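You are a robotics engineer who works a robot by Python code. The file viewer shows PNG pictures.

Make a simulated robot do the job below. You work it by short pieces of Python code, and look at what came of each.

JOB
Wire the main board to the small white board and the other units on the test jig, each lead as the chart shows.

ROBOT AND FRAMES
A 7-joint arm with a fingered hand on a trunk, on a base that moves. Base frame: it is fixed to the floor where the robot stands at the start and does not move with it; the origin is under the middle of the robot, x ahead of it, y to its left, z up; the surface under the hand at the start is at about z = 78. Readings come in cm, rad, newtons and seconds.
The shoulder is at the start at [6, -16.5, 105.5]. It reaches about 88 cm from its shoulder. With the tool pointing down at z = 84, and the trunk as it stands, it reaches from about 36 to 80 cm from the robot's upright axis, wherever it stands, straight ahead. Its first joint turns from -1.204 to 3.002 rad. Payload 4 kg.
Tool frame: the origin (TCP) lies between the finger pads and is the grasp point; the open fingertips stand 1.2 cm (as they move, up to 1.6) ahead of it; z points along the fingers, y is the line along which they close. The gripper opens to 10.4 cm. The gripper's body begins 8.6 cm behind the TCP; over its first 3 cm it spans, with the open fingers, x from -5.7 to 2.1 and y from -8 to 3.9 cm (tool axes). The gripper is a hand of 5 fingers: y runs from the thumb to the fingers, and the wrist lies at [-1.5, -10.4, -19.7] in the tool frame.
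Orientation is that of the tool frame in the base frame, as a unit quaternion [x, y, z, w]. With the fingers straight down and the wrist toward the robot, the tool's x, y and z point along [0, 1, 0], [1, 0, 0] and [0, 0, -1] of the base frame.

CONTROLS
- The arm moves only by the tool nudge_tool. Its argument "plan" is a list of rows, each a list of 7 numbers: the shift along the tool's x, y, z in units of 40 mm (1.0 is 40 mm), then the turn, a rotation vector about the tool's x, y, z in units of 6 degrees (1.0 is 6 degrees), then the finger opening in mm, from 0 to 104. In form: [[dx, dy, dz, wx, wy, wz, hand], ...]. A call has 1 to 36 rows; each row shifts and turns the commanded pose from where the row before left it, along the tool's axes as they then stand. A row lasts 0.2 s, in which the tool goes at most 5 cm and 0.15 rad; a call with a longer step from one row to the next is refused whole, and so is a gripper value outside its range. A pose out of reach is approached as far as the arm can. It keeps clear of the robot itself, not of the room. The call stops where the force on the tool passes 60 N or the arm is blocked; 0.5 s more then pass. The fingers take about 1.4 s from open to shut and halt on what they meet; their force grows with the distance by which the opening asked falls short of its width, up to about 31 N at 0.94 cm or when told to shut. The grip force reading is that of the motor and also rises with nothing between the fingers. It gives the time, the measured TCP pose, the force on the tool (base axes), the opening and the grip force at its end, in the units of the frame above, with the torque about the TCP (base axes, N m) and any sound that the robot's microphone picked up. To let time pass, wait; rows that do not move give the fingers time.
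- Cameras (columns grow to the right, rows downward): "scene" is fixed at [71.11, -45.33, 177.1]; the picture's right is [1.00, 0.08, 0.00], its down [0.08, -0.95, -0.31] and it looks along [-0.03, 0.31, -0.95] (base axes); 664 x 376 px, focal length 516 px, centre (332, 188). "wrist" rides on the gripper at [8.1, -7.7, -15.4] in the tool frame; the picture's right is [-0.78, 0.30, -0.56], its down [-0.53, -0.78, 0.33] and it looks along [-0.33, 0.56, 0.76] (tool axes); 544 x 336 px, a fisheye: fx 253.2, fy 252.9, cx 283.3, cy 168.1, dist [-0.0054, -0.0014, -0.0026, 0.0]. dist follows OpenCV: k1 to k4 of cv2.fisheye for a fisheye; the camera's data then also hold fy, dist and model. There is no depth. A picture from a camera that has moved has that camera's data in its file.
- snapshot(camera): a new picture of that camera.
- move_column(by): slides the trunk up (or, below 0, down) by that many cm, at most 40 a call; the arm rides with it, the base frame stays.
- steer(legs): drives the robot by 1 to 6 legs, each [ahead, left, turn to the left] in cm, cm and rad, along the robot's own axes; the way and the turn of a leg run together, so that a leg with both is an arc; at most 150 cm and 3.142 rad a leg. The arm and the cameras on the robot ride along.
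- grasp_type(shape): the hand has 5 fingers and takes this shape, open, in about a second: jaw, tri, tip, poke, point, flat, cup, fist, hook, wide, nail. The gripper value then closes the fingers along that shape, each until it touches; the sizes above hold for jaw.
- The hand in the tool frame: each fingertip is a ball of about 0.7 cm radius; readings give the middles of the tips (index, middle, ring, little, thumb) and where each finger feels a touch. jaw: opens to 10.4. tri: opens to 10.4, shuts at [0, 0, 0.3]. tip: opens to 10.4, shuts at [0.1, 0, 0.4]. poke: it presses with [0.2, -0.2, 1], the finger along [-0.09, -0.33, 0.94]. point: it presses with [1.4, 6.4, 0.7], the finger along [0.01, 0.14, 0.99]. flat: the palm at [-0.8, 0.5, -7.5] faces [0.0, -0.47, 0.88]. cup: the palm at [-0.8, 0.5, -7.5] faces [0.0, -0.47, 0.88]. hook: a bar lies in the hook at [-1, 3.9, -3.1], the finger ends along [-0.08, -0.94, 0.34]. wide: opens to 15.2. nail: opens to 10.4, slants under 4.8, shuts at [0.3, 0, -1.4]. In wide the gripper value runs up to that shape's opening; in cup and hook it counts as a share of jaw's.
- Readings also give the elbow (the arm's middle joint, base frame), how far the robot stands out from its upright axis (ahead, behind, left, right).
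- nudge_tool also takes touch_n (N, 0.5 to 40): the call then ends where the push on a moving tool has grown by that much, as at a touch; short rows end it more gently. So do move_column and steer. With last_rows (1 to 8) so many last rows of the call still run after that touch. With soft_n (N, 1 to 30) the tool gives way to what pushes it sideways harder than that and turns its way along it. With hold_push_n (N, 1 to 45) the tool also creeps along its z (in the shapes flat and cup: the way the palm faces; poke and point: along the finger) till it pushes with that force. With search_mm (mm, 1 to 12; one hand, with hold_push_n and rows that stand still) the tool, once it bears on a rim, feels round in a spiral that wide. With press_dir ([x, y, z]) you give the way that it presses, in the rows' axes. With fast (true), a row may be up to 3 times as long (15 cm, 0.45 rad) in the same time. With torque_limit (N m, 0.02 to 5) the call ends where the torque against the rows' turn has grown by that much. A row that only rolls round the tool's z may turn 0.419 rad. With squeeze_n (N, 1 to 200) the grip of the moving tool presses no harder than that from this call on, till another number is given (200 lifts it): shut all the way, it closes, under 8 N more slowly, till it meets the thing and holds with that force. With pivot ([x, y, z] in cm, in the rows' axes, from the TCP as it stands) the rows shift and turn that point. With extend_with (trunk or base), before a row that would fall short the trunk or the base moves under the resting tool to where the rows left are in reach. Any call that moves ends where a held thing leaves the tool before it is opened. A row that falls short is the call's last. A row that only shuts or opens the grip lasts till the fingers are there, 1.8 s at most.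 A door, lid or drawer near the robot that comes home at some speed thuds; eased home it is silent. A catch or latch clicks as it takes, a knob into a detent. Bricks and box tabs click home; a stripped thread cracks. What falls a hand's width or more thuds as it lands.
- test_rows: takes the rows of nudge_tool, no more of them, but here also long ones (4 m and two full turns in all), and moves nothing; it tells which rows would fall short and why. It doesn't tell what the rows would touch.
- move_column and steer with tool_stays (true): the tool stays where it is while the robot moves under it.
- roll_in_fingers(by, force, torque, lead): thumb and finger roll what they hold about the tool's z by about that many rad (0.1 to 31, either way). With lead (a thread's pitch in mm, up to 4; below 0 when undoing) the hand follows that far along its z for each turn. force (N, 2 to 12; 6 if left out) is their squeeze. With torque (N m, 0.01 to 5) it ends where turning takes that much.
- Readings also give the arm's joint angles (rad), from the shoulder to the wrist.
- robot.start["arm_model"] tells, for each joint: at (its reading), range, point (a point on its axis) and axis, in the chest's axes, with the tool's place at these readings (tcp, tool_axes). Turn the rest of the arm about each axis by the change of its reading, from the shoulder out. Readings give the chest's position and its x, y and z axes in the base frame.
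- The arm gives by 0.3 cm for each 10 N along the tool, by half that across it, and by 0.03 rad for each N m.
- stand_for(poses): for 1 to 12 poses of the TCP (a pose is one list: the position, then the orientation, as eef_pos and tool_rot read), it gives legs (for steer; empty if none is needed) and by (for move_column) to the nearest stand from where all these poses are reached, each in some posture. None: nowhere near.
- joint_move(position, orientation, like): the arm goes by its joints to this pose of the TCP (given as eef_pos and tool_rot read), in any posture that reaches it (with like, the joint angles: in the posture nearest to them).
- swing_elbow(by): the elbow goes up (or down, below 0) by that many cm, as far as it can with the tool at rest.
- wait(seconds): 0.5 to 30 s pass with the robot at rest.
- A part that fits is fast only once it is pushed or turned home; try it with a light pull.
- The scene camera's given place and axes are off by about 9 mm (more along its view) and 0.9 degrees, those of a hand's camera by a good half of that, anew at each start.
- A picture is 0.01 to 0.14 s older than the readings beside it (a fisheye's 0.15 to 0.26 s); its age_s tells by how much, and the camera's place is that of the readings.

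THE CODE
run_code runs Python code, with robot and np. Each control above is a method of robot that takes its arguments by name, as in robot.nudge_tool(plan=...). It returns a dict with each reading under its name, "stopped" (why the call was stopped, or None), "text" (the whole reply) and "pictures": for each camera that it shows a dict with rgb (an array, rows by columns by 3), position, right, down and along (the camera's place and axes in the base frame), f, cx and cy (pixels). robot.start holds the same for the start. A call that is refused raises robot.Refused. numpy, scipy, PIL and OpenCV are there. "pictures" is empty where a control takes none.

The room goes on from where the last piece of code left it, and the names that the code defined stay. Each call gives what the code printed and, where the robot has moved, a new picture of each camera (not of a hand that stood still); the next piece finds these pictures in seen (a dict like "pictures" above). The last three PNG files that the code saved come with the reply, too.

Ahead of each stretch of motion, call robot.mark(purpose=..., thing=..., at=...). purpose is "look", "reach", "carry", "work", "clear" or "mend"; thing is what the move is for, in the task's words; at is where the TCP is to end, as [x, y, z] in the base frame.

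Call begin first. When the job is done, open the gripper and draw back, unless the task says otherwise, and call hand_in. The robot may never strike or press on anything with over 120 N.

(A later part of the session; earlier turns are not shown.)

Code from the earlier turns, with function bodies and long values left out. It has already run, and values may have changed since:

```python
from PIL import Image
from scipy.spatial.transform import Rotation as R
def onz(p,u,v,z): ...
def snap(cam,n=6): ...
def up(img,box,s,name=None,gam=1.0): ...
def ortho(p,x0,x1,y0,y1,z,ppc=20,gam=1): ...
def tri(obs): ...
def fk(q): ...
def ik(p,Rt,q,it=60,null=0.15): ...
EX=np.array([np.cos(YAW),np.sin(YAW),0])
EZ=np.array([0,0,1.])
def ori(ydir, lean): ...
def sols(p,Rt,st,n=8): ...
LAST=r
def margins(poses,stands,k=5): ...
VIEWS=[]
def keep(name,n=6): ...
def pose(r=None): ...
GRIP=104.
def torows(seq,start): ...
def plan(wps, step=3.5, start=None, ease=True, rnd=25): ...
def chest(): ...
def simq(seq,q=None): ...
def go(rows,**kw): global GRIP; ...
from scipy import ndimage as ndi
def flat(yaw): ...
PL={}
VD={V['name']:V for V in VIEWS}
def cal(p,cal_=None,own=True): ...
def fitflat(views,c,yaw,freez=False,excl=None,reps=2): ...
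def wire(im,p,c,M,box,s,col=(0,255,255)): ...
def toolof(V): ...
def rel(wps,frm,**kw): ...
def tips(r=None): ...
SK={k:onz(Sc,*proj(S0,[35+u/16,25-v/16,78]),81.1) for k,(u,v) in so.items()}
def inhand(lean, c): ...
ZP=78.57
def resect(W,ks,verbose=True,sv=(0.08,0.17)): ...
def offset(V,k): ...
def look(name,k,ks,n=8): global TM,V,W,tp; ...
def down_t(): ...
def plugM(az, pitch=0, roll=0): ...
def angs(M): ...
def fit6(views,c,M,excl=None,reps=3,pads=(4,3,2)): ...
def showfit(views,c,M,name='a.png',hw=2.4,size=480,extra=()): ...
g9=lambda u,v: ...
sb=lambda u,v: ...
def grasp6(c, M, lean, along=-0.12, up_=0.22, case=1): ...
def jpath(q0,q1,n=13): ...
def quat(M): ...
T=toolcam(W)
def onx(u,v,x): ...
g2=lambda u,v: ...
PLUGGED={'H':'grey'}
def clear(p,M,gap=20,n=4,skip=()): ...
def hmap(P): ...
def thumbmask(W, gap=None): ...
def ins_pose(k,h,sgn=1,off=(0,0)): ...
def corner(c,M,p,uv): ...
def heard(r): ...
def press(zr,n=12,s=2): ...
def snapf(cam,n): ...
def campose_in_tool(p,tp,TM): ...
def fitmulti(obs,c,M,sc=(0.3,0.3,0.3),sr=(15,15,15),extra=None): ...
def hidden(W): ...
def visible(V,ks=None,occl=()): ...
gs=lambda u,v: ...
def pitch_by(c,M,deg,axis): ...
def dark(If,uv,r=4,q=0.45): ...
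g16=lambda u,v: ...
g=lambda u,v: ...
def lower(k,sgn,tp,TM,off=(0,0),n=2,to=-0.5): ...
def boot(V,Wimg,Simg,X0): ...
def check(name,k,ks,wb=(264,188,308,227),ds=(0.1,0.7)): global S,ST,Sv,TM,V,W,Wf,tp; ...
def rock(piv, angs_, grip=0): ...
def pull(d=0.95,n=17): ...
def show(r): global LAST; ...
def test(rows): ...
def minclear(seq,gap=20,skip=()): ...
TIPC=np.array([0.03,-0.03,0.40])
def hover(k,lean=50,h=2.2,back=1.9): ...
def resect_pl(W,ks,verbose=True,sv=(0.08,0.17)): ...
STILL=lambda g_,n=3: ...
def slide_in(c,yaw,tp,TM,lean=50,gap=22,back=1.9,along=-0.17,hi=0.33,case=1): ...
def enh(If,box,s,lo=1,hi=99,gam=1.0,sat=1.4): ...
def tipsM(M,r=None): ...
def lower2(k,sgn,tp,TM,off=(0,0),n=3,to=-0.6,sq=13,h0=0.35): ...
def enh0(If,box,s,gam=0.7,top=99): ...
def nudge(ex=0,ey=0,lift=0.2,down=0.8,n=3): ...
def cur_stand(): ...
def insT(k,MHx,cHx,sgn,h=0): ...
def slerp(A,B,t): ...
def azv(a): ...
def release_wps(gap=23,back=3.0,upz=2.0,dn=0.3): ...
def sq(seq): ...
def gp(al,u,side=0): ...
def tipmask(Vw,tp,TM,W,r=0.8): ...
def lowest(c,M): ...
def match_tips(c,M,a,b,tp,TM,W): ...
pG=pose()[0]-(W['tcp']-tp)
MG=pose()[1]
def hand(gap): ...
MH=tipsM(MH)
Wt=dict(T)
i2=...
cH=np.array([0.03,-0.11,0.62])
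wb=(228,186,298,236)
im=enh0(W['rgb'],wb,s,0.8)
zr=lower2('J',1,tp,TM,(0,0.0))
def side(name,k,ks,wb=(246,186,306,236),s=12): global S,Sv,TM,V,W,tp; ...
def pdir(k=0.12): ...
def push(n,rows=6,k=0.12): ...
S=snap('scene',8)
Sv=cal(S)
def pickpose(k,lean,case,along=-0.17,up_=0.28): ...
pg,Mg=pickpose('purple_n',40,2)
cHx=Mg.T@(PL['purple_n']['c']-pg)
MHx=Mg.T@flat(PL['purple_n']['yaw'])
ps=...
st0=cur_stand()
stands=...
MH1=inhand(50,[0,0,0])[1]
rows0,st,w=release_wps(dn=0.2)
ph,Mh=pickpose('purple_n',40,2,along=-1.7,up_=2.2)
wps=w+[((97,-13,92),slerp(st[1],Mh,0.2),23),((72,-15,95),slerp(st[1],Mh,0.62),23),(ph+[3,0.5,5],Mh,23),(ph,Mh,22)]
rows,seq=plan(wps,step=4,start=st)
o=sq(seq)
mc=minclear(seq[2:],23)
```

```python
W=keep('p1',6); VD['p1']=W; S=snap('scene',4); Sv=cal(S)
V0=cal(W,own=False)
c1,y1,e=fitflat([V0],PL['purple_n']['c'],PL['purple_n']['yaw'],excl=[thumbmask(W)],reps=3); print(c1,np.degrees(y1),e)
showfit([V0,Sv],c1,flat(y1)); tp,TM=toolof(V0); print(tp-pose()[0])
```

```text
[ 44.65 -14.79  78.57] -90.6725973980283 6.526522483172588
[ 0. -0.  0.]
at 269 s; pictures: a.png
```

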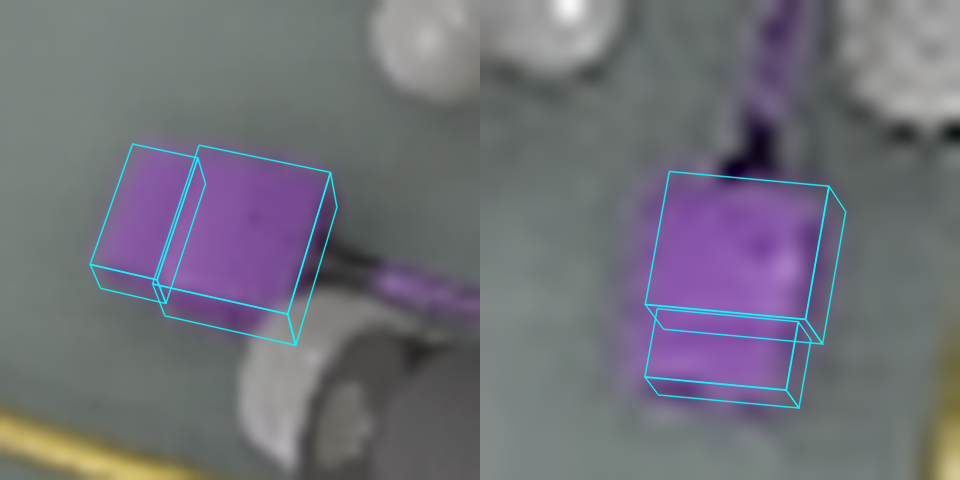

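```python
def pick(c,yaw,tp,TM,lean,case,back=0.5,hi=0.6,gap=22,along=-0.2,Mp=None):
    global cH,MH,pG,MG
    Mp=flat(yaw) if Mp is None else Mp
    off=pose()[0]-tp
    pa,M=grasp6(c,Mp,lean,along-back,hi+0.05,case); pb,_=grasp6(c,Mp,lean,along,hi,case); pc=pb-EZ*(hi+0.3)
    rows=rel([(pa,M,gap),(pb,M,gap)],(tp,TM),step=0.6,ease=False,rnd=3)+plan([(pc,M,gap)],start=(pb,M,gap),step=0.15,ease=False)[0]
    r=go(rows,touch_n=2.2); p,Mm=pose(); p=p-off; loc=Mp.T@(p+Mm@TIPC-c); print('tips mid in plug frame',loc,'touch',r['touch'],len(rows))
    cH=Mm.T@(c-p); MH=Mm.T@Mp; return loc
yaw=np.radians(-92)
loc=pick(c1,yaw,tp,TM,40,2)
if abs(loc[0]+0.2)<0.2 and abs(loc[1])<0.25 and loc[2]<0.42:
    go([[0]*7],squeeze_n=12); tips()
W=keep('p2',8); wb=(252,190,308,236); im=enh0(W['rgb'],wb,13,0.8); i2=im.copy(); wire(i2,T,cH,MH,wb,13); Image.fromarray(np.hstack([im,i2])).save('a.png'); print(cH)
```

```text
t 271.8 p [44.59, -14.16, 79.21] F [-1.0, 0.6, -0.2] grip 0.0 q [0.77, 0.18, -0.81, 0.82, 1.55, -1.57, -0.87]  STOP stopped in row 10: the force on the tool changed by as much 
Traceback (most recent call last):
  File "code142", line 10, in <module>
    loc=pick(c1,yaw,tp,TM,40,2)
  File "code142", line 7, in pick
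    r=go(rows,touch_n=2.2); p,Mm=pose(); p=p-off; loc=Mp.T@(p+Mm@TIPC-c); print('tips mid in plug frame',loc,'touch',r['touch'],len(rows))
                                                                                                                     ~^^^^^^^^^
KeyError: 'touch'
at 272 s; pictures: scene, wrist
```

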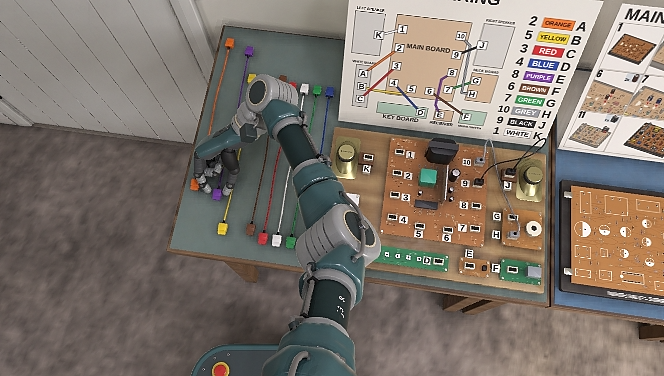

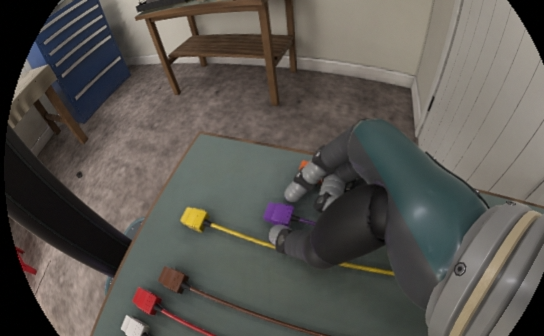

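```python
def pick(c,yaw,tp,TM,lean,case,back=0.5,hi=0.6,gap=22,along=-0.2,Mp=None):
    global cH,MH
    Mp=flat(yaw) if Mp is None else Mp
    off=pose()[0]-tp
    pa,M=grasp6(c,Mp,lean,along-back,hi+0.05,case); pb,_=grasp6(c,Mp,lean,along,hi,case); pc=pb-EZ*(hi+0.3)
    rows=rel([(pa,M,gap),(pb,M,gap)],(tp,TM),step=0.6,ease=False,rnd=3)+plan([(pc,M,gap)],start=(pb,M,gap),step=0.15,ease=False)[0]
    r=go(rows,touch_n=2.2); p,Mm=pose(); p=p-off; loc=Mp.T@(p+Mm@TIPC-c); print('tips mid in plug frame',loc,'touch',r.get('touch'),len(rows))
    cH=Mm.T@(c-p); MH=Mm.T@Mp; return loc
def refit_flat(name,c,yaw):
    global W,cH,MH
    W=keep(name,6); V0=cal(W,own=False); tp,TM=toolof(V0)
    c2,y2,e=fitflat([V0],c,yaw,excl=[thumbmask(W)|tipmask(V0,tp,TM,W)],reps=3); cH=TM.T@(c2-tp); MH=TM.T@flat(y2)
    print('plug',c2,round(np.degrees(y2),1),'e',round(e,1),'cH',cH,'tips',[flat(y2).T@(tp+TM@W['tips'][i]-c2) for i in(0,4)])
    wb=(252,190,308,236); im=enh0(W['rgb'],wb,13,0.8); i2=im.copy(); wire(i2,T,cH,MH,wb,13); Image.fromarray(np.hstack([im,i2])).save('a.png'); return c2,y2
c2,y2=refit_flat('p2',c1,yaw)
```

```text
plug [ 44.75 -14.7   78.57] -93.4 e 6.7 cH [-0.   -0.18  0.83] tips [array([-0.19, -2.09,  0.27]), array([-0.45,  1.69,  0.43])]
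at 272 s; pictures: a.png
```

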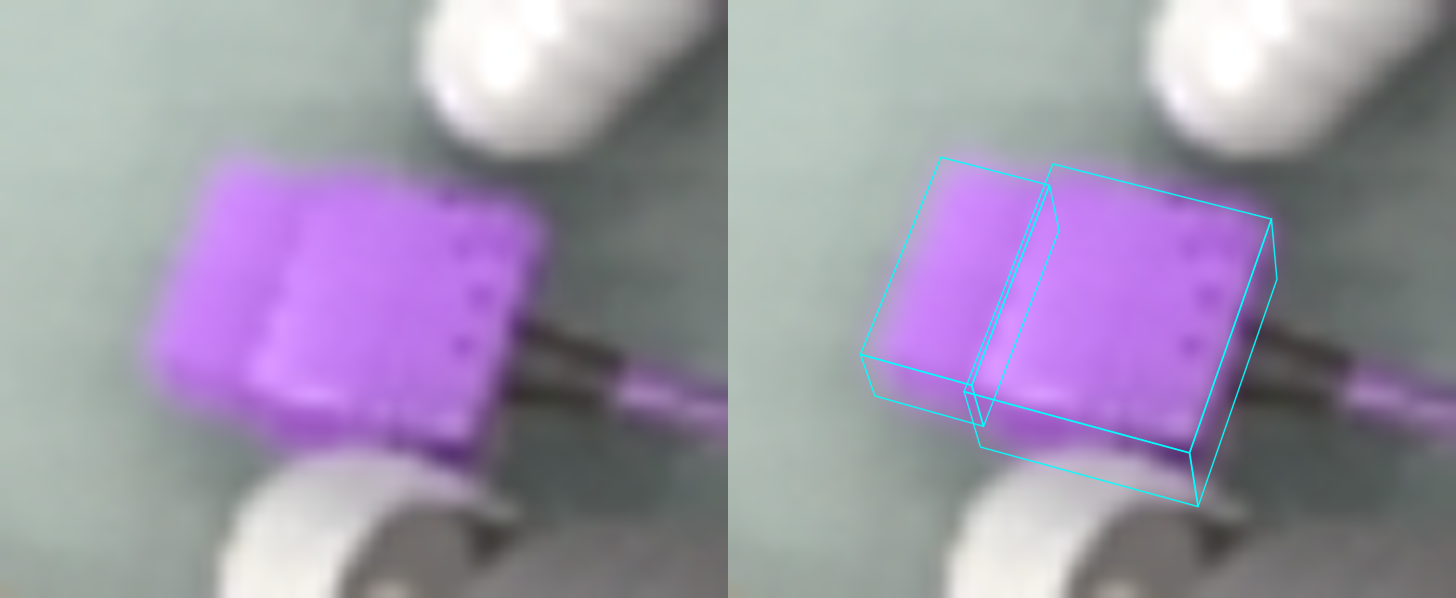

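```python
p0,M0=pose(); Mp=flat(y2); a=p0+Mp[:,0]*0.13+Mp[:,1]*0.12-EZ*0.12
r=go(torows([(a,M0,22),(a,M0,0)],(p0,M0)),squeeze_n=12); tips()
c2,y2=refit_flat('p3',c2,y2)
```

```text
t 272.9 p [44.6, -14.2, 79.29] F [1.9, 0.0, 3.7] grip 12.7 q [0.77, 0.18, -0.81, 0.82, 1.55, -1.57, -0.87]  
tips [0.11, 1.16, 0.43] [0.13, -1.65, 0.29] touch [[0.1, 0.61, 0.35], None, None, None, [-0.06, -1.28, 0.74]]
plug [ 44.8  -14.81  78.57] -91.6 e 7.4 cH [-0.   -0.22  0.94] tips [array([-0.26, -1.38,  0.46]), array([-0.3 ,  1.43,  0.59])]
at 273 s; pictures: scene, wrist, a.png
```

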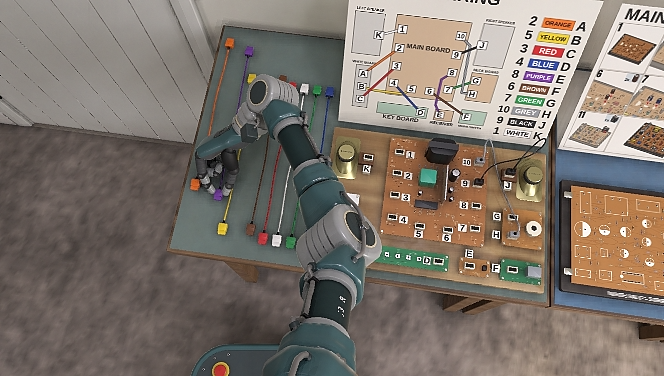

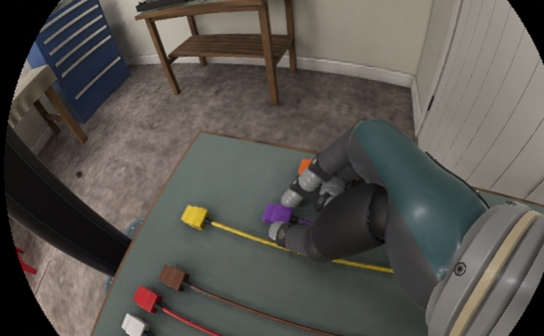

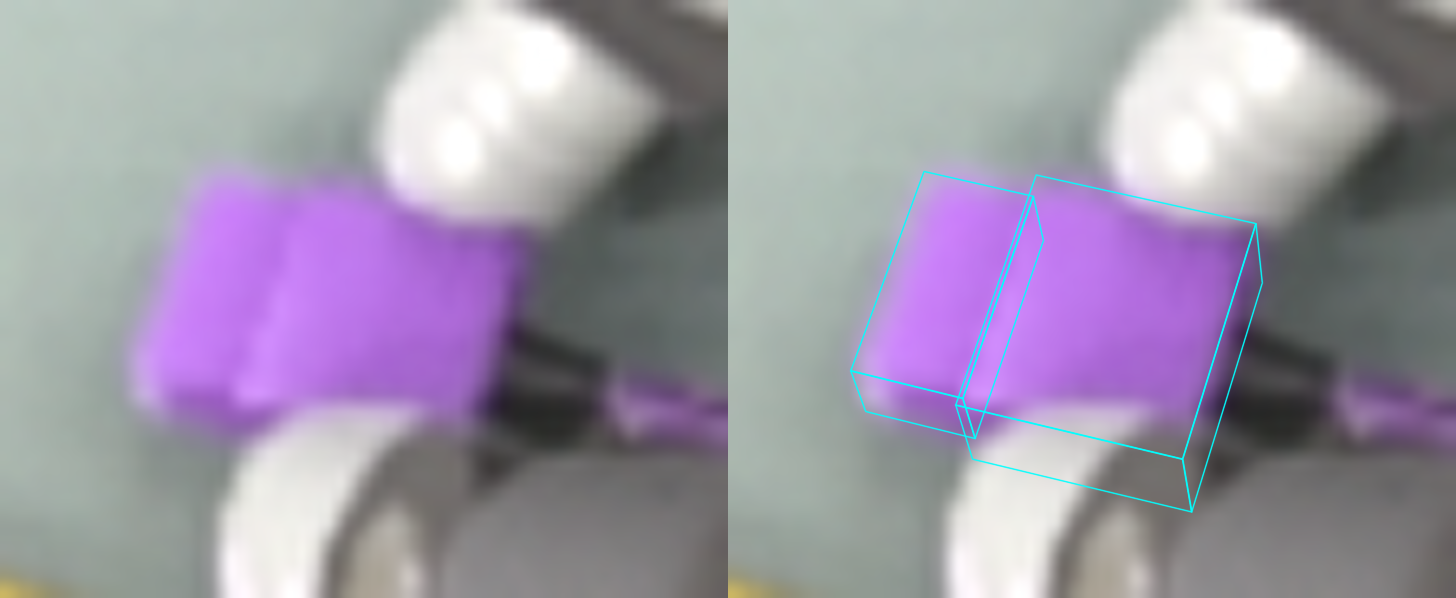

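```python
robot.mark(purpose='carry',thing='purple lead to socket 8',at=list(map(float,SK['8']+EZ*1.5)))
p0,M0=pose()
r=go(plan([(p0+[-0.1,0.4,2.5],M0,0)],step=0.9,ease=False)[0]+STILL(0,2)); tips()
def inhand_pic(name,wb=(252,190,308,236)):
    global W,Wt
    W=keep(name,6); Wt=dict(T); Wt['rgb']=W['rgb']
    im=enh0(W['rgb'],wb,13,0.8); i2=im.copy(); wire(i2,T,cH,MH,wb,13); Image.fromarray(np.hstack([im,i2])).save('a.png')
inhand_pic('p4')
```

```text
t 274.2 p [44.59, -14.06, 81.58] F [0.2, -0.4, 0.3] grip 5.5 q [0.78, 0.21, -0.8, 0.91, 1.55, -1.6, -0.81]  
tips [0.06, 1.27, 0.41] [0.14, -1.49, 0.37] touch [[0.05, 0.62, 0.53], None, None, None, [0.01, -1.0, 0.37]]
at 274 s; pictures: scene, wrist, a.png
```

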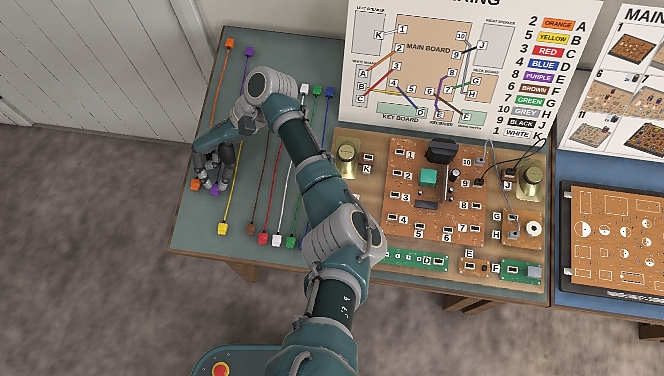

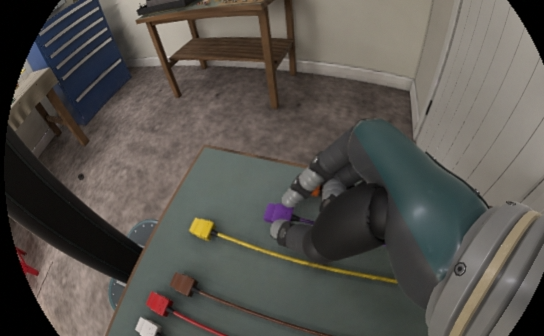

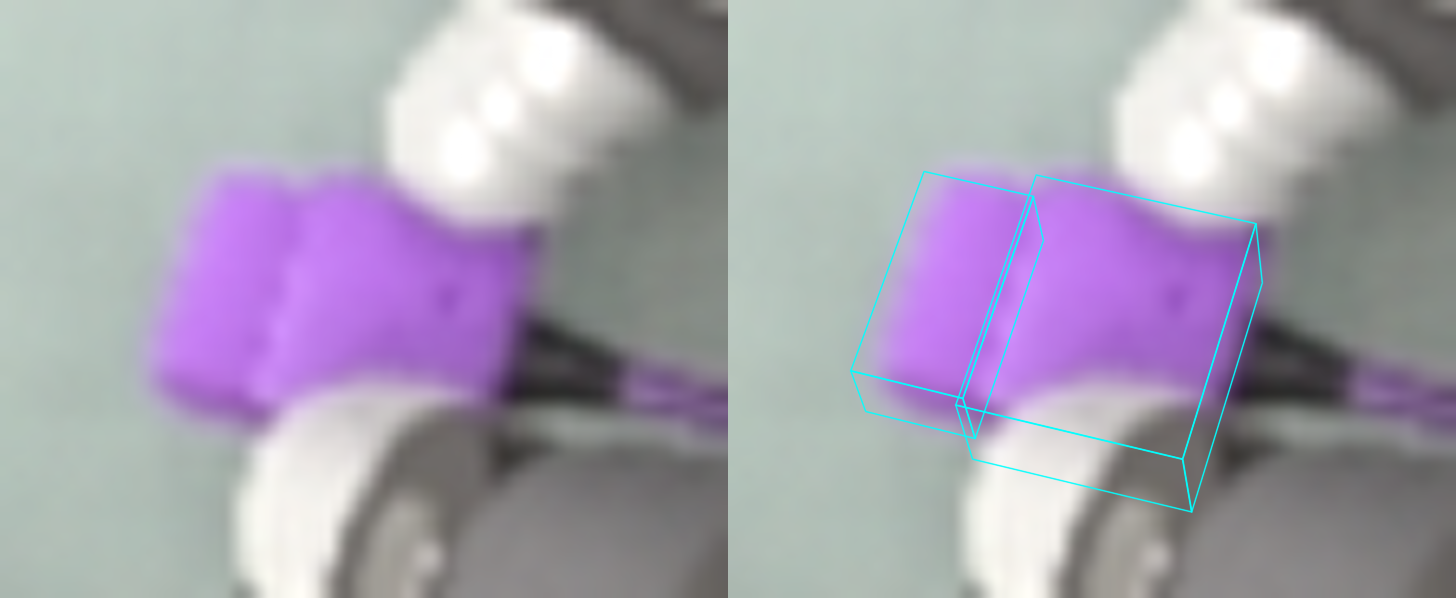

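```python
def shaped(wps,step=3.5,start=None,ker=(0.75,1,1,1,1,0.75)):
    if start is None: start=(*pose(),GRIP)
    _,seq=plan(wps,step=step,start=start,ease=False); k=np.array(ker)/sum(ker); n=len(k)
    full=[start]*(n-1)+seq+[seq[-1]]*(n-1)
    P=np.array([s[0] for s in full]); Q=R.from_matrix(np.array([s[1] for s in full])).as_quat()
    for i in range(1,len(Q)):
        if Q[i]@Q[i-1]<0: Q[i]*=-1
    out=[(k@P[i:i+n],R.from_quat(k@Q[i:i+n]).as_matrix(),seq[min(i,len(seq)-1)][2]) for i in range(len(full)-n+1)]
    return torows(out,start),out
cH=cH+np.array([-0.09,0.02,-0.06])
p0,M0=pose()
wps=[((44.3,-9,92),ori(-EX,-28),0),((44.5,-3,105),ori(-EX,-18),0),((46,-4,113),ori(-EX,-15),0),((60,-14,113.5),ori(-EX,-15),0),((73.5,-17,113.5),ori(-EX,-15),0)]
rows,seq=shaped(wps,step=3.3); o=sq(seq); mc=minclear(seq[2:],17); print(mc,len(rows))
if min(x[2] for x in o)>0.1 and mc[0]>1 and test(rows):
    go(rows+STILL(0,2)); tips()
```

```text
n 25 min margin 0.32 at 24 [ 1.23  1.23 -0.92  1.7   2.17 -1.69 -0.75] end 0.32 [ 1.23  1.23 -0.92  1.7   2.17 -1.69 -0.75] err 0.00
(5.93, 'table', 'idx', 0) 25
t 279.6 p [73.42, -16.74, 113.48] F [-1.0, 0.0, -0.4] grip 5.4 q [0.98, 1.11, -0.54, 1.71, 2.06, -1.83, -0.66]  
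tips [0.06, 1.27, 0.41] [0.14, -1.49, 0.37] touch [[-0.05, 0.65, 0.58], None, None, None, [0.0, -0.86, 0.42]]
at 280 s; pictures: scene, wrist
```

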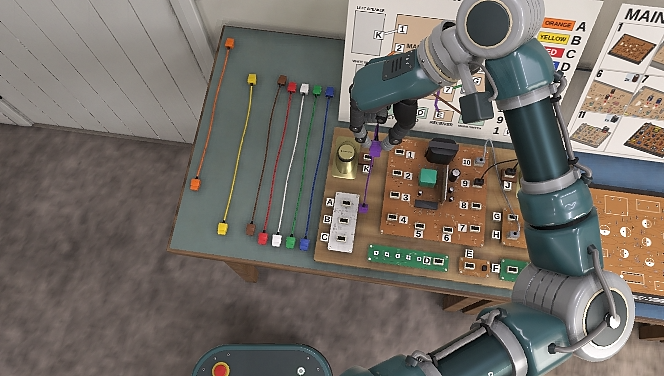

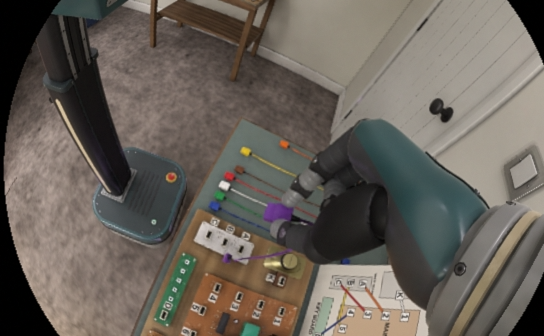

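```python
def blobc(img,uv,col,r=12):
    u,v=int(uv[0]),int(uv[1]); c=img[v-r:v+r+1,u-r:u+r+1].astype(float); n=c/(c.sum(2,keepdims=True)+20); t=np.array(col,float)/(sum(col)+20)
    w=np.exp(-((n-t)**2).sum(2)/(2*0.05**2)); w=ndi.gaussian_filter(w,1.2); w=np.where(w>0.6*w.max(),w,0); yy,xx=np.mgrid[:w.shape[0],:w.shape[1]]
    return u-r+(w*xx).sum()/w.sum(),v-r+(w*yy).sum()/w.sum()
def tailpos(col,uw,us,n=6):
    out=[]
    for i in range(n):
        Wx=keep('tmp',1); VIEWS.pop(); Sx=snap('scene',1); a=cal(Wx,own=False); b=cal(Sx)
        bw=blobc(Wx['rgb'],uw,col,9); bs=blobc(Sx['rgb'],us,col,12); X,res=tri([(a,*bw),(b,*bs)]); out.append(X); print(np.round(bw,1),np.round(bs,1),X,np.ravel(res))
    return np.mean(out,0),Wx,Sx
X,Wx,Sx=tailpos((115,55,150),(227,258),(363,208))
Image.fromarray(np.hstack([up(Wx['rgb'],(190,220,300,300),6),up(Sx['rgb'],(330,140,410,220),6)])).save('a.png')
```

```text
[228.9 252.1] [353.5 207.1] [ 71.87 -17.34  83.64] [ 1.7 -0.9  1.3  1.5]
[228.9 252.2] [353.4 207.2] [ 71.86 -17.31  83.47] [ 1.7 -0.9  1.3  1.5]
[229.  252.2] [353.4 207.3] [ 71.85 -17.29  83.41] [ 1.7 -0.8  1.2  1.4]
[228.9 252.1] [353.2 207.5] [ 71.83 -17.33  83.38] [ 1.7 -0.8  1.3  1.4]
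[229.  252.2] [353.4 207. ] [ 71.85 -17.3   83.55] [ 1.8 -0.9  1.3  1.5]
[229.2 252.3] [353.4 207.1] [ 71.85 -17.26  83.38] [ 1.7 -0.8  1.2  1.4]
at 283 s; pictures: a.png
```

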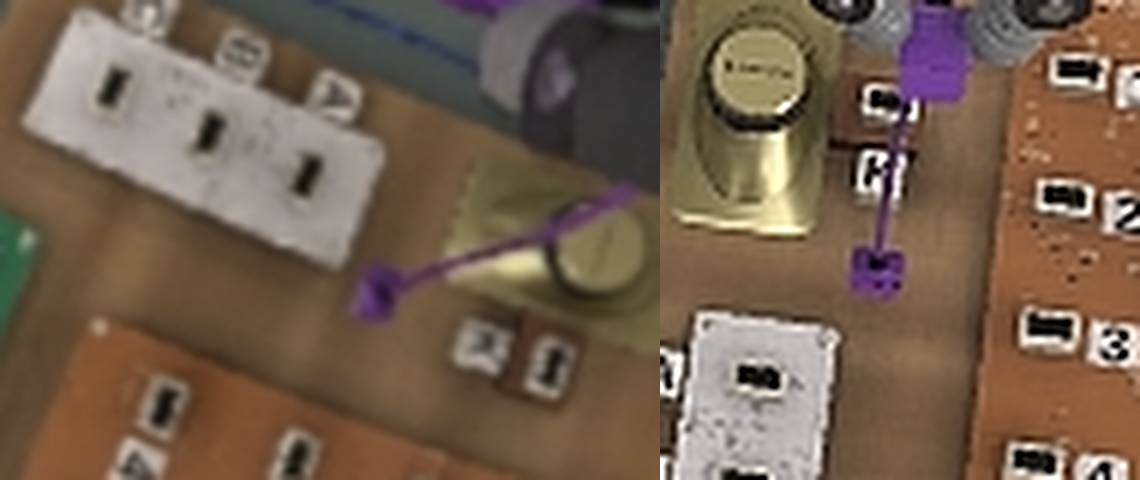

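```python
X,Wx,Sx=tailpos((115,55,150),(252,269),(366,185),7)
Image.fromarray(np.hstack([up(Wx['rgb'],(190,220,300,300),6),up(Sx['rgb'],(330,140,410,220),6)])).save('a.png')
```

```text
[252.6 268.4] [365.1 185.3] [ 73.47 -12.32  82.87] [-0.2  0.1 -0.1 -0.2]
[252.6 268.4] [365.1 185.3] [ 73.47 -12.33  82.9 ] [-0.2  0.1 -0.1 -0.2]
[252.6 268.4] [365.1 185.3] [ 73.47 -12.33  82.89] [-0.2  0.1 -0.1 -0.2]
[252.5 268.5] [365.1 185.3] [ 73.48 -12.31  82.81] [-0.2  0.1 -0.1 -0.1]
[252.5 268.5] [365.1 185.3] [ 73.48 -12.31  82.83] [-0.2  0.1 -0.1 -0.1]
[252.6 268.4] [365.1 185.3] [ 73.47 -12.32  82.86] [-0.2  0.1 -0.1 -0.2]
[252.6 268.4] [365.1 185.3] [ 73.47 -12.32  82.86] [-0.2  0.1 -0.1 -0.2]
at 283 s; pictures: a.png
```

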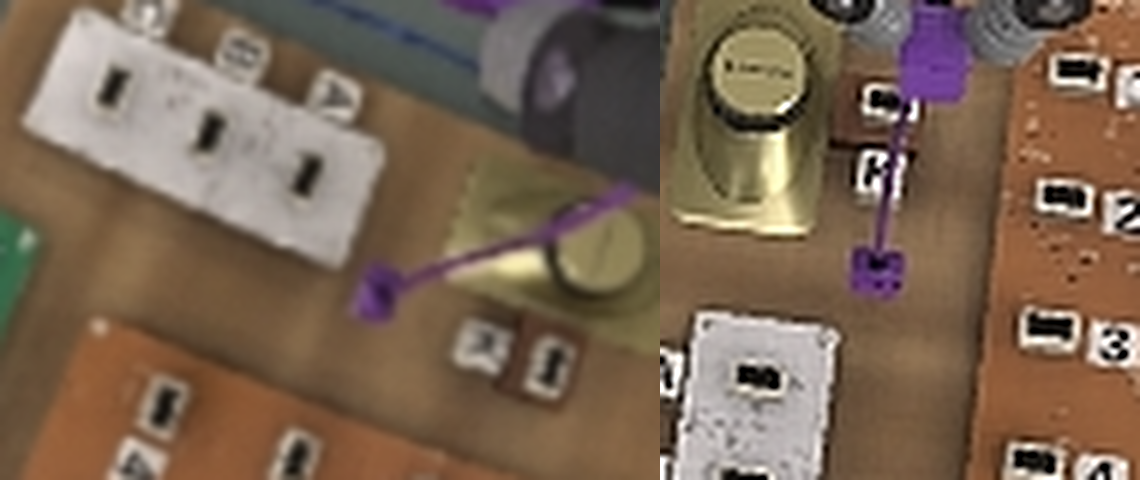

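```python
r=robot.wait(seconds=0.5)
for i in range(7):
    Sx=robot.snapshot(camera='scene'); im=Sx['pictures']['scene']['rgb']; b=blobc(im,(365,190),(115,55,150),22); print(Sx.get('t'),np.round(onz(Sv,*b,82.9),2))
```

```text
None [ 73.56 -12.24  82.9 ]
None [ 73.6  -12.24  82.9 ]
None [ 73.59 -12.23  82.9 ]
None [ 73.55 -12.23  82.9 ]
None [ 73.6  -12.24  82.9 ]
None [ 73.59 -12.23  82.9 ]
None [ 73.6  -12.24  82.9 ]
at 283 s; pictures: scene, wrist
```

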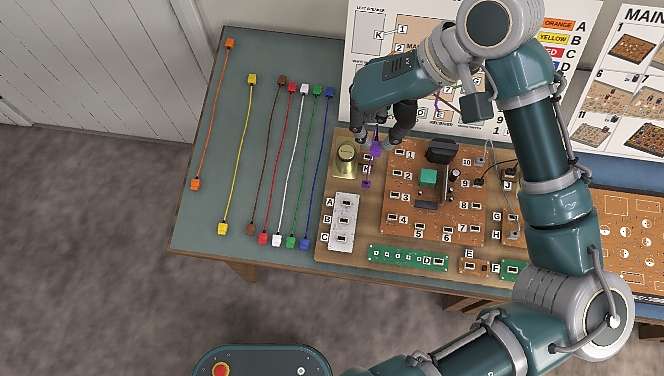

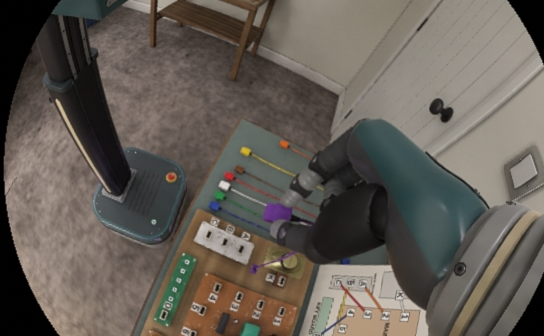

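```python
MH=tipsM(MH); pS,MS=ins_pose('8',1.6)
wps=[((73.7,-16.2,111),ori(-EX,-15),0),((74.8,-12.5,107.5),ori(-EX,-12),0),((79,-10,103.5),ori(-EX,0),0),((87,-10.5,98),ori(-EX,20),0),((93.5,-13,91),ori(-EX,42),0),(pS+EZ*2,MS,0),(pS,MS,0)]
rows,seq=plan(wps,step=2.2); o=sq(seq); mc=minclear(seq[2:],17); print(mc,len(rows))
if min(x[2] for x in o)>0.1 and mc[0]>1 and test(rows):
    go(rows+STILL(0,2)); tips()
    inhand_pic('p5',(236,186,306,240)); S=snap('scene',6); Sv=cal(S)
    Image.fromarray(up(S['rgb'],(330,120,560,280),5,None,0.85)).save('b.png')
```

```text
n 22 min margin 0.00 at 17 [ 0.86  1.67 -1.51  1.59  2.86 -0.63 -2.83] end 0.00 [ 2.15  1.78 -2.57  1.52  2.86 -0.66 -3.  ] err 17.70
(2.58, 'S8', 'idxtip', 19) 22
at 283 s; pictures: none, as the robot has not moved
```

```python
print(robot.test_rows(plan=rows)['text'][:600])
for q,m in sols(pS,MS,cur_stand(),30): print(np.round(q,2),round(m,2))
print([j['range'] for j in robot.start['arm_model']['joints']] if 'joints' in robot.start['arm_model'] else robot.start['arm_model'].keys())
for x,s in zip(o,seq): print(np.round(x[0],2),round(x[2],2),np.round(s[0],1))
print(LAST['elbow'])
```

```text
every row is in reach
fingertips at the last pose, as now bent (base frame): [[93.6, -14.5, 84.1], [94.7, -18.6, 88.9], [94.9, -18.0, 90.6], [95.1, -17.7, 91.9], [96.2, -14.6, 84.3]]
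[ 0.48  1.57 -1.37  1.45  0.3   0.7  -0.27] 1.0
[-0.23  1.57 -0.66  1.45  0.29  0.7  -0.27] 0.92
[-0.34  0.75  0.54  1.45 -1.35  1.18  0.67] 0.81
[-0.26  0.65  0.63  1.45  1.65 -1.3  -2.45] 0.55
[-0.72  1.31  0.14  1.45 -0.33  0.7   0.15] 0.43
[-0.98  1.61  0.04  1.45  0.4   0.72 -0.34] 0.17
[ 1.5   0.53  2.39  1.45 -1.19 -1.73  2.38] 0.17
[ 1.52  0.54  2.41  1.45  1.93  1.71 -0.77] 0.16
[-1.11  1.93 -0.21  1.45 -2.14 -0.93  2.45] 0.04
[ 0.01  1.57 -0.9   1.45 -2.85 -0.7   2.87] 0.02
dict_keys(['at', 'range', 'point', 'axis', 'slides', 'tcp', 'tool_axes'])
[ 1.    1.12 -0.59  1.7   2.06 -1.8  -0.69] 0.21 [ 73.5 -16.6 112.8]
[ 1.    1.14 -0.63  1.68  2.05 -1.77 -0.73] 0.24 [ 73.7 -16.1 111.5]
[ 0.99  1.14 -0.68  1.65  2.03 -1.74 -0.79] 0.27 [ 74.1 -14.9 109.8]
[ 1.    1.13 -0.71  1.61  2.   -1.71 -0.85] 0.3 [ 74.6 -13.5 108.4]
[ 0.99  1.13 -0.73  1.58  1.98 -1.67 -0.93] 0.34 [ 75.5 -12.3 107. ]
[ 0.97  1.16 -0.74  1.57  1.96 -1.61 -1.01] 0.39 [ 76.8 -11.3 105.6]
[ 0.93  1.2  -0.74  1.57  1.95 -1.55 -1.1 ] 0.46 [ 78.2 -10.6 104.3]
[ 0.88  1.25 -0.73  1.58  1.95 -1.47 -1.19] 0.54 [ 79.7 -10.2 103.1]
[ 0.8   1.31 -0.72  1.6   1.97 -1.38 -1.29] 0.63 [ 81.3 -10.1 101.9]
[ 0.72  1.37 -0.7   1.61  2.01 -1.28 -1.39] 0.73 [ 83.  -10.2 100.8]
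[ 0.64  1.43 -0.7   1.63  2.06 -1.17 -1.51] 0.8 [ 84.7 -10.4  99.6]
[ 0.56  1.5  -0.7   1.63  2.13 -1.06 -1.63] 0.73 [ 86.2 -10.5  98.5]
[ 0.48  1.56 -0.72  1.64  2.24 -0.94 -1.79] 0.62 [ 87.6 -10.8  97.3]
[ 0.43  1.61 -0.78  1.65  2.38 -0.82 -1.97] 0.49 [ 88.9 -11.2  96. ]
[ 0.43  1.65 -0.87  1.65  2.52 -0.73 -2.17] 0.34 [ 90.1 -11.7  94.7]
[ 0.47  1.67 -1.    1.64  2.69 -0.67 -2.39] 0.17 [ 91.3 -12.1  93.4]
[ 0.56  1.68 -1.17  1.62  2.86 -0.63 -2.63] 0.0 [ 92.5 -12.6  92.1]
[ 0.86  1.67 -1.51  1.59  2.86 -0.63 -2.83] 0.0 [ 93.5 -13.2  90.5]
[ 1.29  1.66 -1.99  1.56  2.86 -0.64 -3.  ] 0.0 [ 94.1 -13.9  88.7]
[ 2.01  1.72 -2.57  1.53  2.86 -0.65 -3.  ] 0.0 [ 94.5 -14.4  86.7]
[ 2.12  1.77 -2.57  1.52  2.86 -0.66 -3.  ] 0.0 [ 94.7 -14.7  85.3]
[ 2.15  1.78 -2.57  1.52  2.86 -0.66 -3.  ] 0.0 [ 94.7 -14.7  84.6]
[95.43, -36.68, 117.18]
at 283 s; pictures: scene, wrist
```

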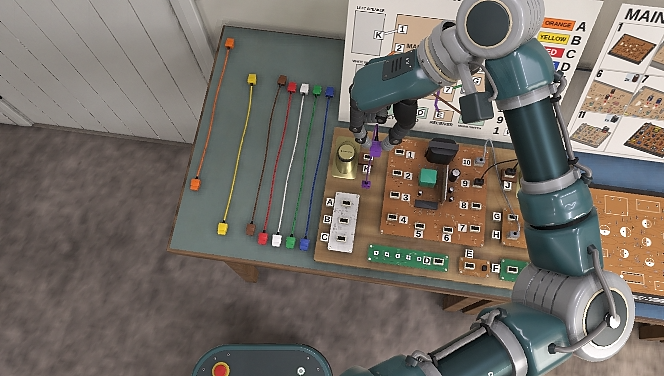

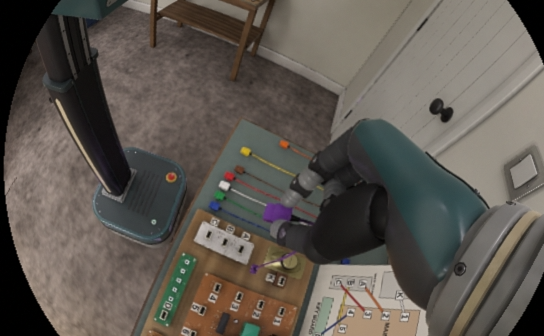

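```python
def simq2(seq,null):
    c,C=chest(); q=np.array(LAST['joint angles']); out=[]
    for P,N,g in seq:
        q,e,m=ik(C.T@(P-c),C.T@N,q,it=12,null=null); out.append((q,e,m))
    return out
for l in ((-15,-15,-10,5),(-12,-8,0,20),(-15,-15,-15,-5)):
    wps=[((73.7,-16.2,111),ori(-EX,-15),0),((74.8,-12.5,107.5),ori(-EX,l[0]),0),((79,-11,103.5),ori(-EX,l[1]),0),((87,-12,97),ori(-EX,l[2]),0),((93.5,-13.5,89.5),ori(-EX,l[3]),0),(pS+EZ*1.5,MS,0),(pS,MS,0)]
    rows,seq=plan(wps,step=2.2)
    for nl in (0.0,0.03,0.1):
        o=simq2(seq,nl); print(l,nl,len(rows),round(min(x[2] for x in o),2),np.round(o[-1][0],2),round(o[-1][1],2))
```

```text
(-15, -15, -10, 5) 0.0 30 0.0 [ 2.12  1.74 -2.57  1.52  2.86 -0.64 -3.  ] 16.72
(-15, -15, -10, 5) 0.03 30 0.0 [ 2.15  1.78 -2.57  1.52  2.86 -0.66 -3.  ] 17.62
(-15, -15, -10, 5) 0.1 30 0.0 [ 2.15  1.78 -2.57  1.52  2.86 -0.66 -3.  ] 17.7
(-12, -8, 0, 20) 0.0 26 0.0 [ 2.14  1.77 -2.57  1.52  2.86 -0.66 -3.  ] 17.46
(-12, -8, 0, 20) 0.03 26 0.0 [ 2.15  1.78 -2.57  1.52  2.86 -0.66 -3.  ] 17.66
(-12, -8, 0, 20) 0.1 26 0.0 [ 2.15  1.78 -2.57  1.52  2.86 -0.66 -3.  ] 17.7
(-15, -15, -15, -5) 0.0 32 0.0 [ 2.1   1.72 -2.57  1.51  2.86 -0.64 -3.  ] 15.8
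(-15, -15, -15, -5) 0.03 32 0.0 [ 2.14  1.77 -2.57  1.52  2.86 -0.65 -3.  ] 17.34
(-15, -15, -15, -5) 0.1 32 0.0 [ 2.15  1.78 -2.57  1.52  2.86 -0.66 -3.  ] 17.69
at 283 s; pictures: none, as the robot has not moved
```

```python
wps=[((73.7,-16.2,111),ori(-EX,-15),0),((74.8,-12.5,107.5),ori(-EX,-12),0),((79,-10.5,103.5),ori(-EX,0),0),((85,-11,99.5),ori(-EX,12),0)]
rowsA,seqA=plan(wps,step=2.2); o=sq(seqA); qa=o[-1][0]
pS2=pS+EZ*2.0
cands=[x for x in sols(pS2,MS,cur_stand(),40) if x[0][5]<0 and x[0][4]>0]
for q,m in cands: print(np.round(q,2),round(m,2))
c_,C_=chest()
for q0 in ([-0.26,0.65,0.63,1.45,1.65,-1.3,-2.45],[-0.3,0.9,0.35,1.45,1.9,-1.1,-2.6]):
    qb,e,m=ik(C_.T@(pS2-c_),C_.T@MS,np.array(q0),null=0); print(np.round(qb,2),e,m); print(np.round(jpath(qa,qb,9)[:,:6],1))
```

```text
n 12 min margin 0.21 at 0 [ 1.    1.12 -0.59  1.7   2.06 -1.8  -0.69] end 0.80 [ 0.64  1.43 -0.7   1.61  2.07 -1.21 -1.5 ] err 0.00
[-0.28  0.68  0.64  1.5   1.67 -1.3  -2.4 ] 0.6
[-0.28  0.66  0.65  1.52  1.66 -1.31 -2.39] 3.32002831275389e-14 0.6095298433200176
[[ 85.  -11.   99.5  92.2 -22.6 112.8]
 [ 82.8  -9.   99.   91.6 -21.1 110.8]
 [ 81.3  -7.5  98.4  91.4 -20.  108.5]
 [ 80.8  -6.5  97.5  91.7 -19.6 106. ]
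 [ 81.4  -6.1  96.3  92.6 -19.8 103.2]
 [ 83.2  -6.4  94.6  94.2 -20.9 100.1]
 [ 86.1  -7.8  92.4  96.4 -23.2  96.9]
 [ 90.  -10.4  89.7  99.  -26.7  93.5]
 [ 94.7 -14.7  86.6 102.  -31.8  90.4]]
[-0.47  0.87  0.5   1.52  1.95 -1.05 -2.46] 3.637870307842988e-14 0.5445304574005956
[[ 85.  -11.   99.5  92.2 -22.6 112.8]
 [ 83.2  -9.6  98.2  91.9 -21.7 110.2]
 [ 82.1  -8.6  96.9  91.8 -21.2 107.3]
 [ 81.7  -8.   95.4  92.2 -21.1 104.3]
 [ 82.2  -7.9  93.9  93.  -21.7 101.2]
 [ 83.8  -8.3  92.1  94.4 -22.9  98.1]
 [ 86.4  -9.5  90.3  96.3 -24.9  95.2]
 [ 90.1 -11.5  88.4  98.9 -27.9  92.6]
 [ 94.7 -14.7  86.6 102.  -31.8  90.4]]
at 283 s; pictures: none, as the robot has not moved
```

```python
def elbowz(q):
    c_,C_=chest(); return (C_@fk(q)[2][3]+c_)
pm,Mm,_=seqA[-1]
wpsB=[((88.5,-11.5,96.5),ori(-EX,24),0),((93.5,-13,91),ori(-EX,42),0),(pS+EZ*2,MS,0),(pS,MS,0)]
rowsB,seqB=plan(wpsB,step=2.2,start=seqA[-1]); print(np.round(elbowz(qa),1))
for q3 in (-0.3,0,0.2,0.4):
    q=qa.copy()
    for i in range(30):
        q[2]+=(q3-q[2])*0.5; q,e,m=ik(C_.T@(pm-c_),C_.T@Mm,q,it=6,null=0)
    o=simq(seqB,q); print(q3,np.round(q,2),round(m,2),np.round(elbowz(q),1),'->',round(min(x[2] for x in o),2),np.round(o[-1][0],2))
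```

```text
[100.2 -45.9 120.7]
-0.3 [ 0.36  1.34 -0.3   1.61  1.94 -1.31 -1.44] 0.69 [ 99.6 -45.9 117.2] -> 0.0 [ 2.15  1.78 -2.57  1.52  2.86 -0.66 -3.  ]
0 [ 0.26  1.13 -0.    1.61  1.74 -1.52 -1.39] 0.49 [ 97.4 -45.2 111.1] -> 0.52 [-0.3   0.68  0.6   1.47  1.7  -1.25 -2.45]
0.2 [ 0.3   0.93  0.18  1.61  1.54 -1.74 -1.37] 0.27 [ 93.8 -43.4 105.9] -> 0.33 [-0.28  0.65  0.62  1.47  1.66 -1.29 -2.44]
0.4 [ 0.38  0.71  0.34  1.61  1.32 -1.97 -1.4 ] 0.04 [ 88.9 -40.5 101.8] -> 0.14 [-0.26  0.63  0.64  1.47  1.63 -1.31 -2.44]
at 283 s; pictures: none, as the robot has not moved
```

```python
go(rowsA); ez=LAST['elbow'][2]
r=robot.swing_elbow(by=float(110.5-ez)); show(r); print(r['elbow'])
rowsB,seqB=plan(wpsB,step=2.2); o=sq(seqB)
if min(x[2] for x in o)>0.1 and test(rowsB):
    go(rowsB+STILL(0,2)); tips()
    inhand_pic('p5',(236,186,306,240)); S=snap('scene',6); Sv=cal(S)
    Image.fromarray(up(S['rgb'],(330,120,560,280),5,None,0.85)).save('b.png')
```

```text
t 286.3 p [84.88, -11.01, 99.32] F [0.3, -0.1, -0.5] grip 5.6 q [0.42, 1.39, -0.41, 1.62, 2.0, -1.26, -1.47]  
t 287.8 p [85.13, -11.01, 99.45] F [-0.7, 0.3, -0.1] grip 5.4 q [0.25, 1.13, 0.02, 1.62, 1.73, -1.53, -1.38]  
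[97.21, -45.22, 111.06]
n 13 min margin 0.51 at 0 [ 0.22  1.14  0.03  1.61  1.75 -1.49 -1.42] end 0.55 [-0.29  0.68  0.6   1.47  1.7  -1.25 -2.45] err 0.00
t 291.8 p [94.56, -14.74, 84.57] F [-0.7, 0.0, -0.1] grip 6.1 q [-0.31, 0.68, 0.6, 1.48, 1.7, -1.24, -2.44]  
tips [0.17, 1.12, 0.41] [0.18, -1.47, 0.33] touch [[0.11, 0.56, 0.35], None, None, None, [0.12, -1.01, 0.51]]
at 293 s; pictures: scene, wrist, a.png, b.png
```

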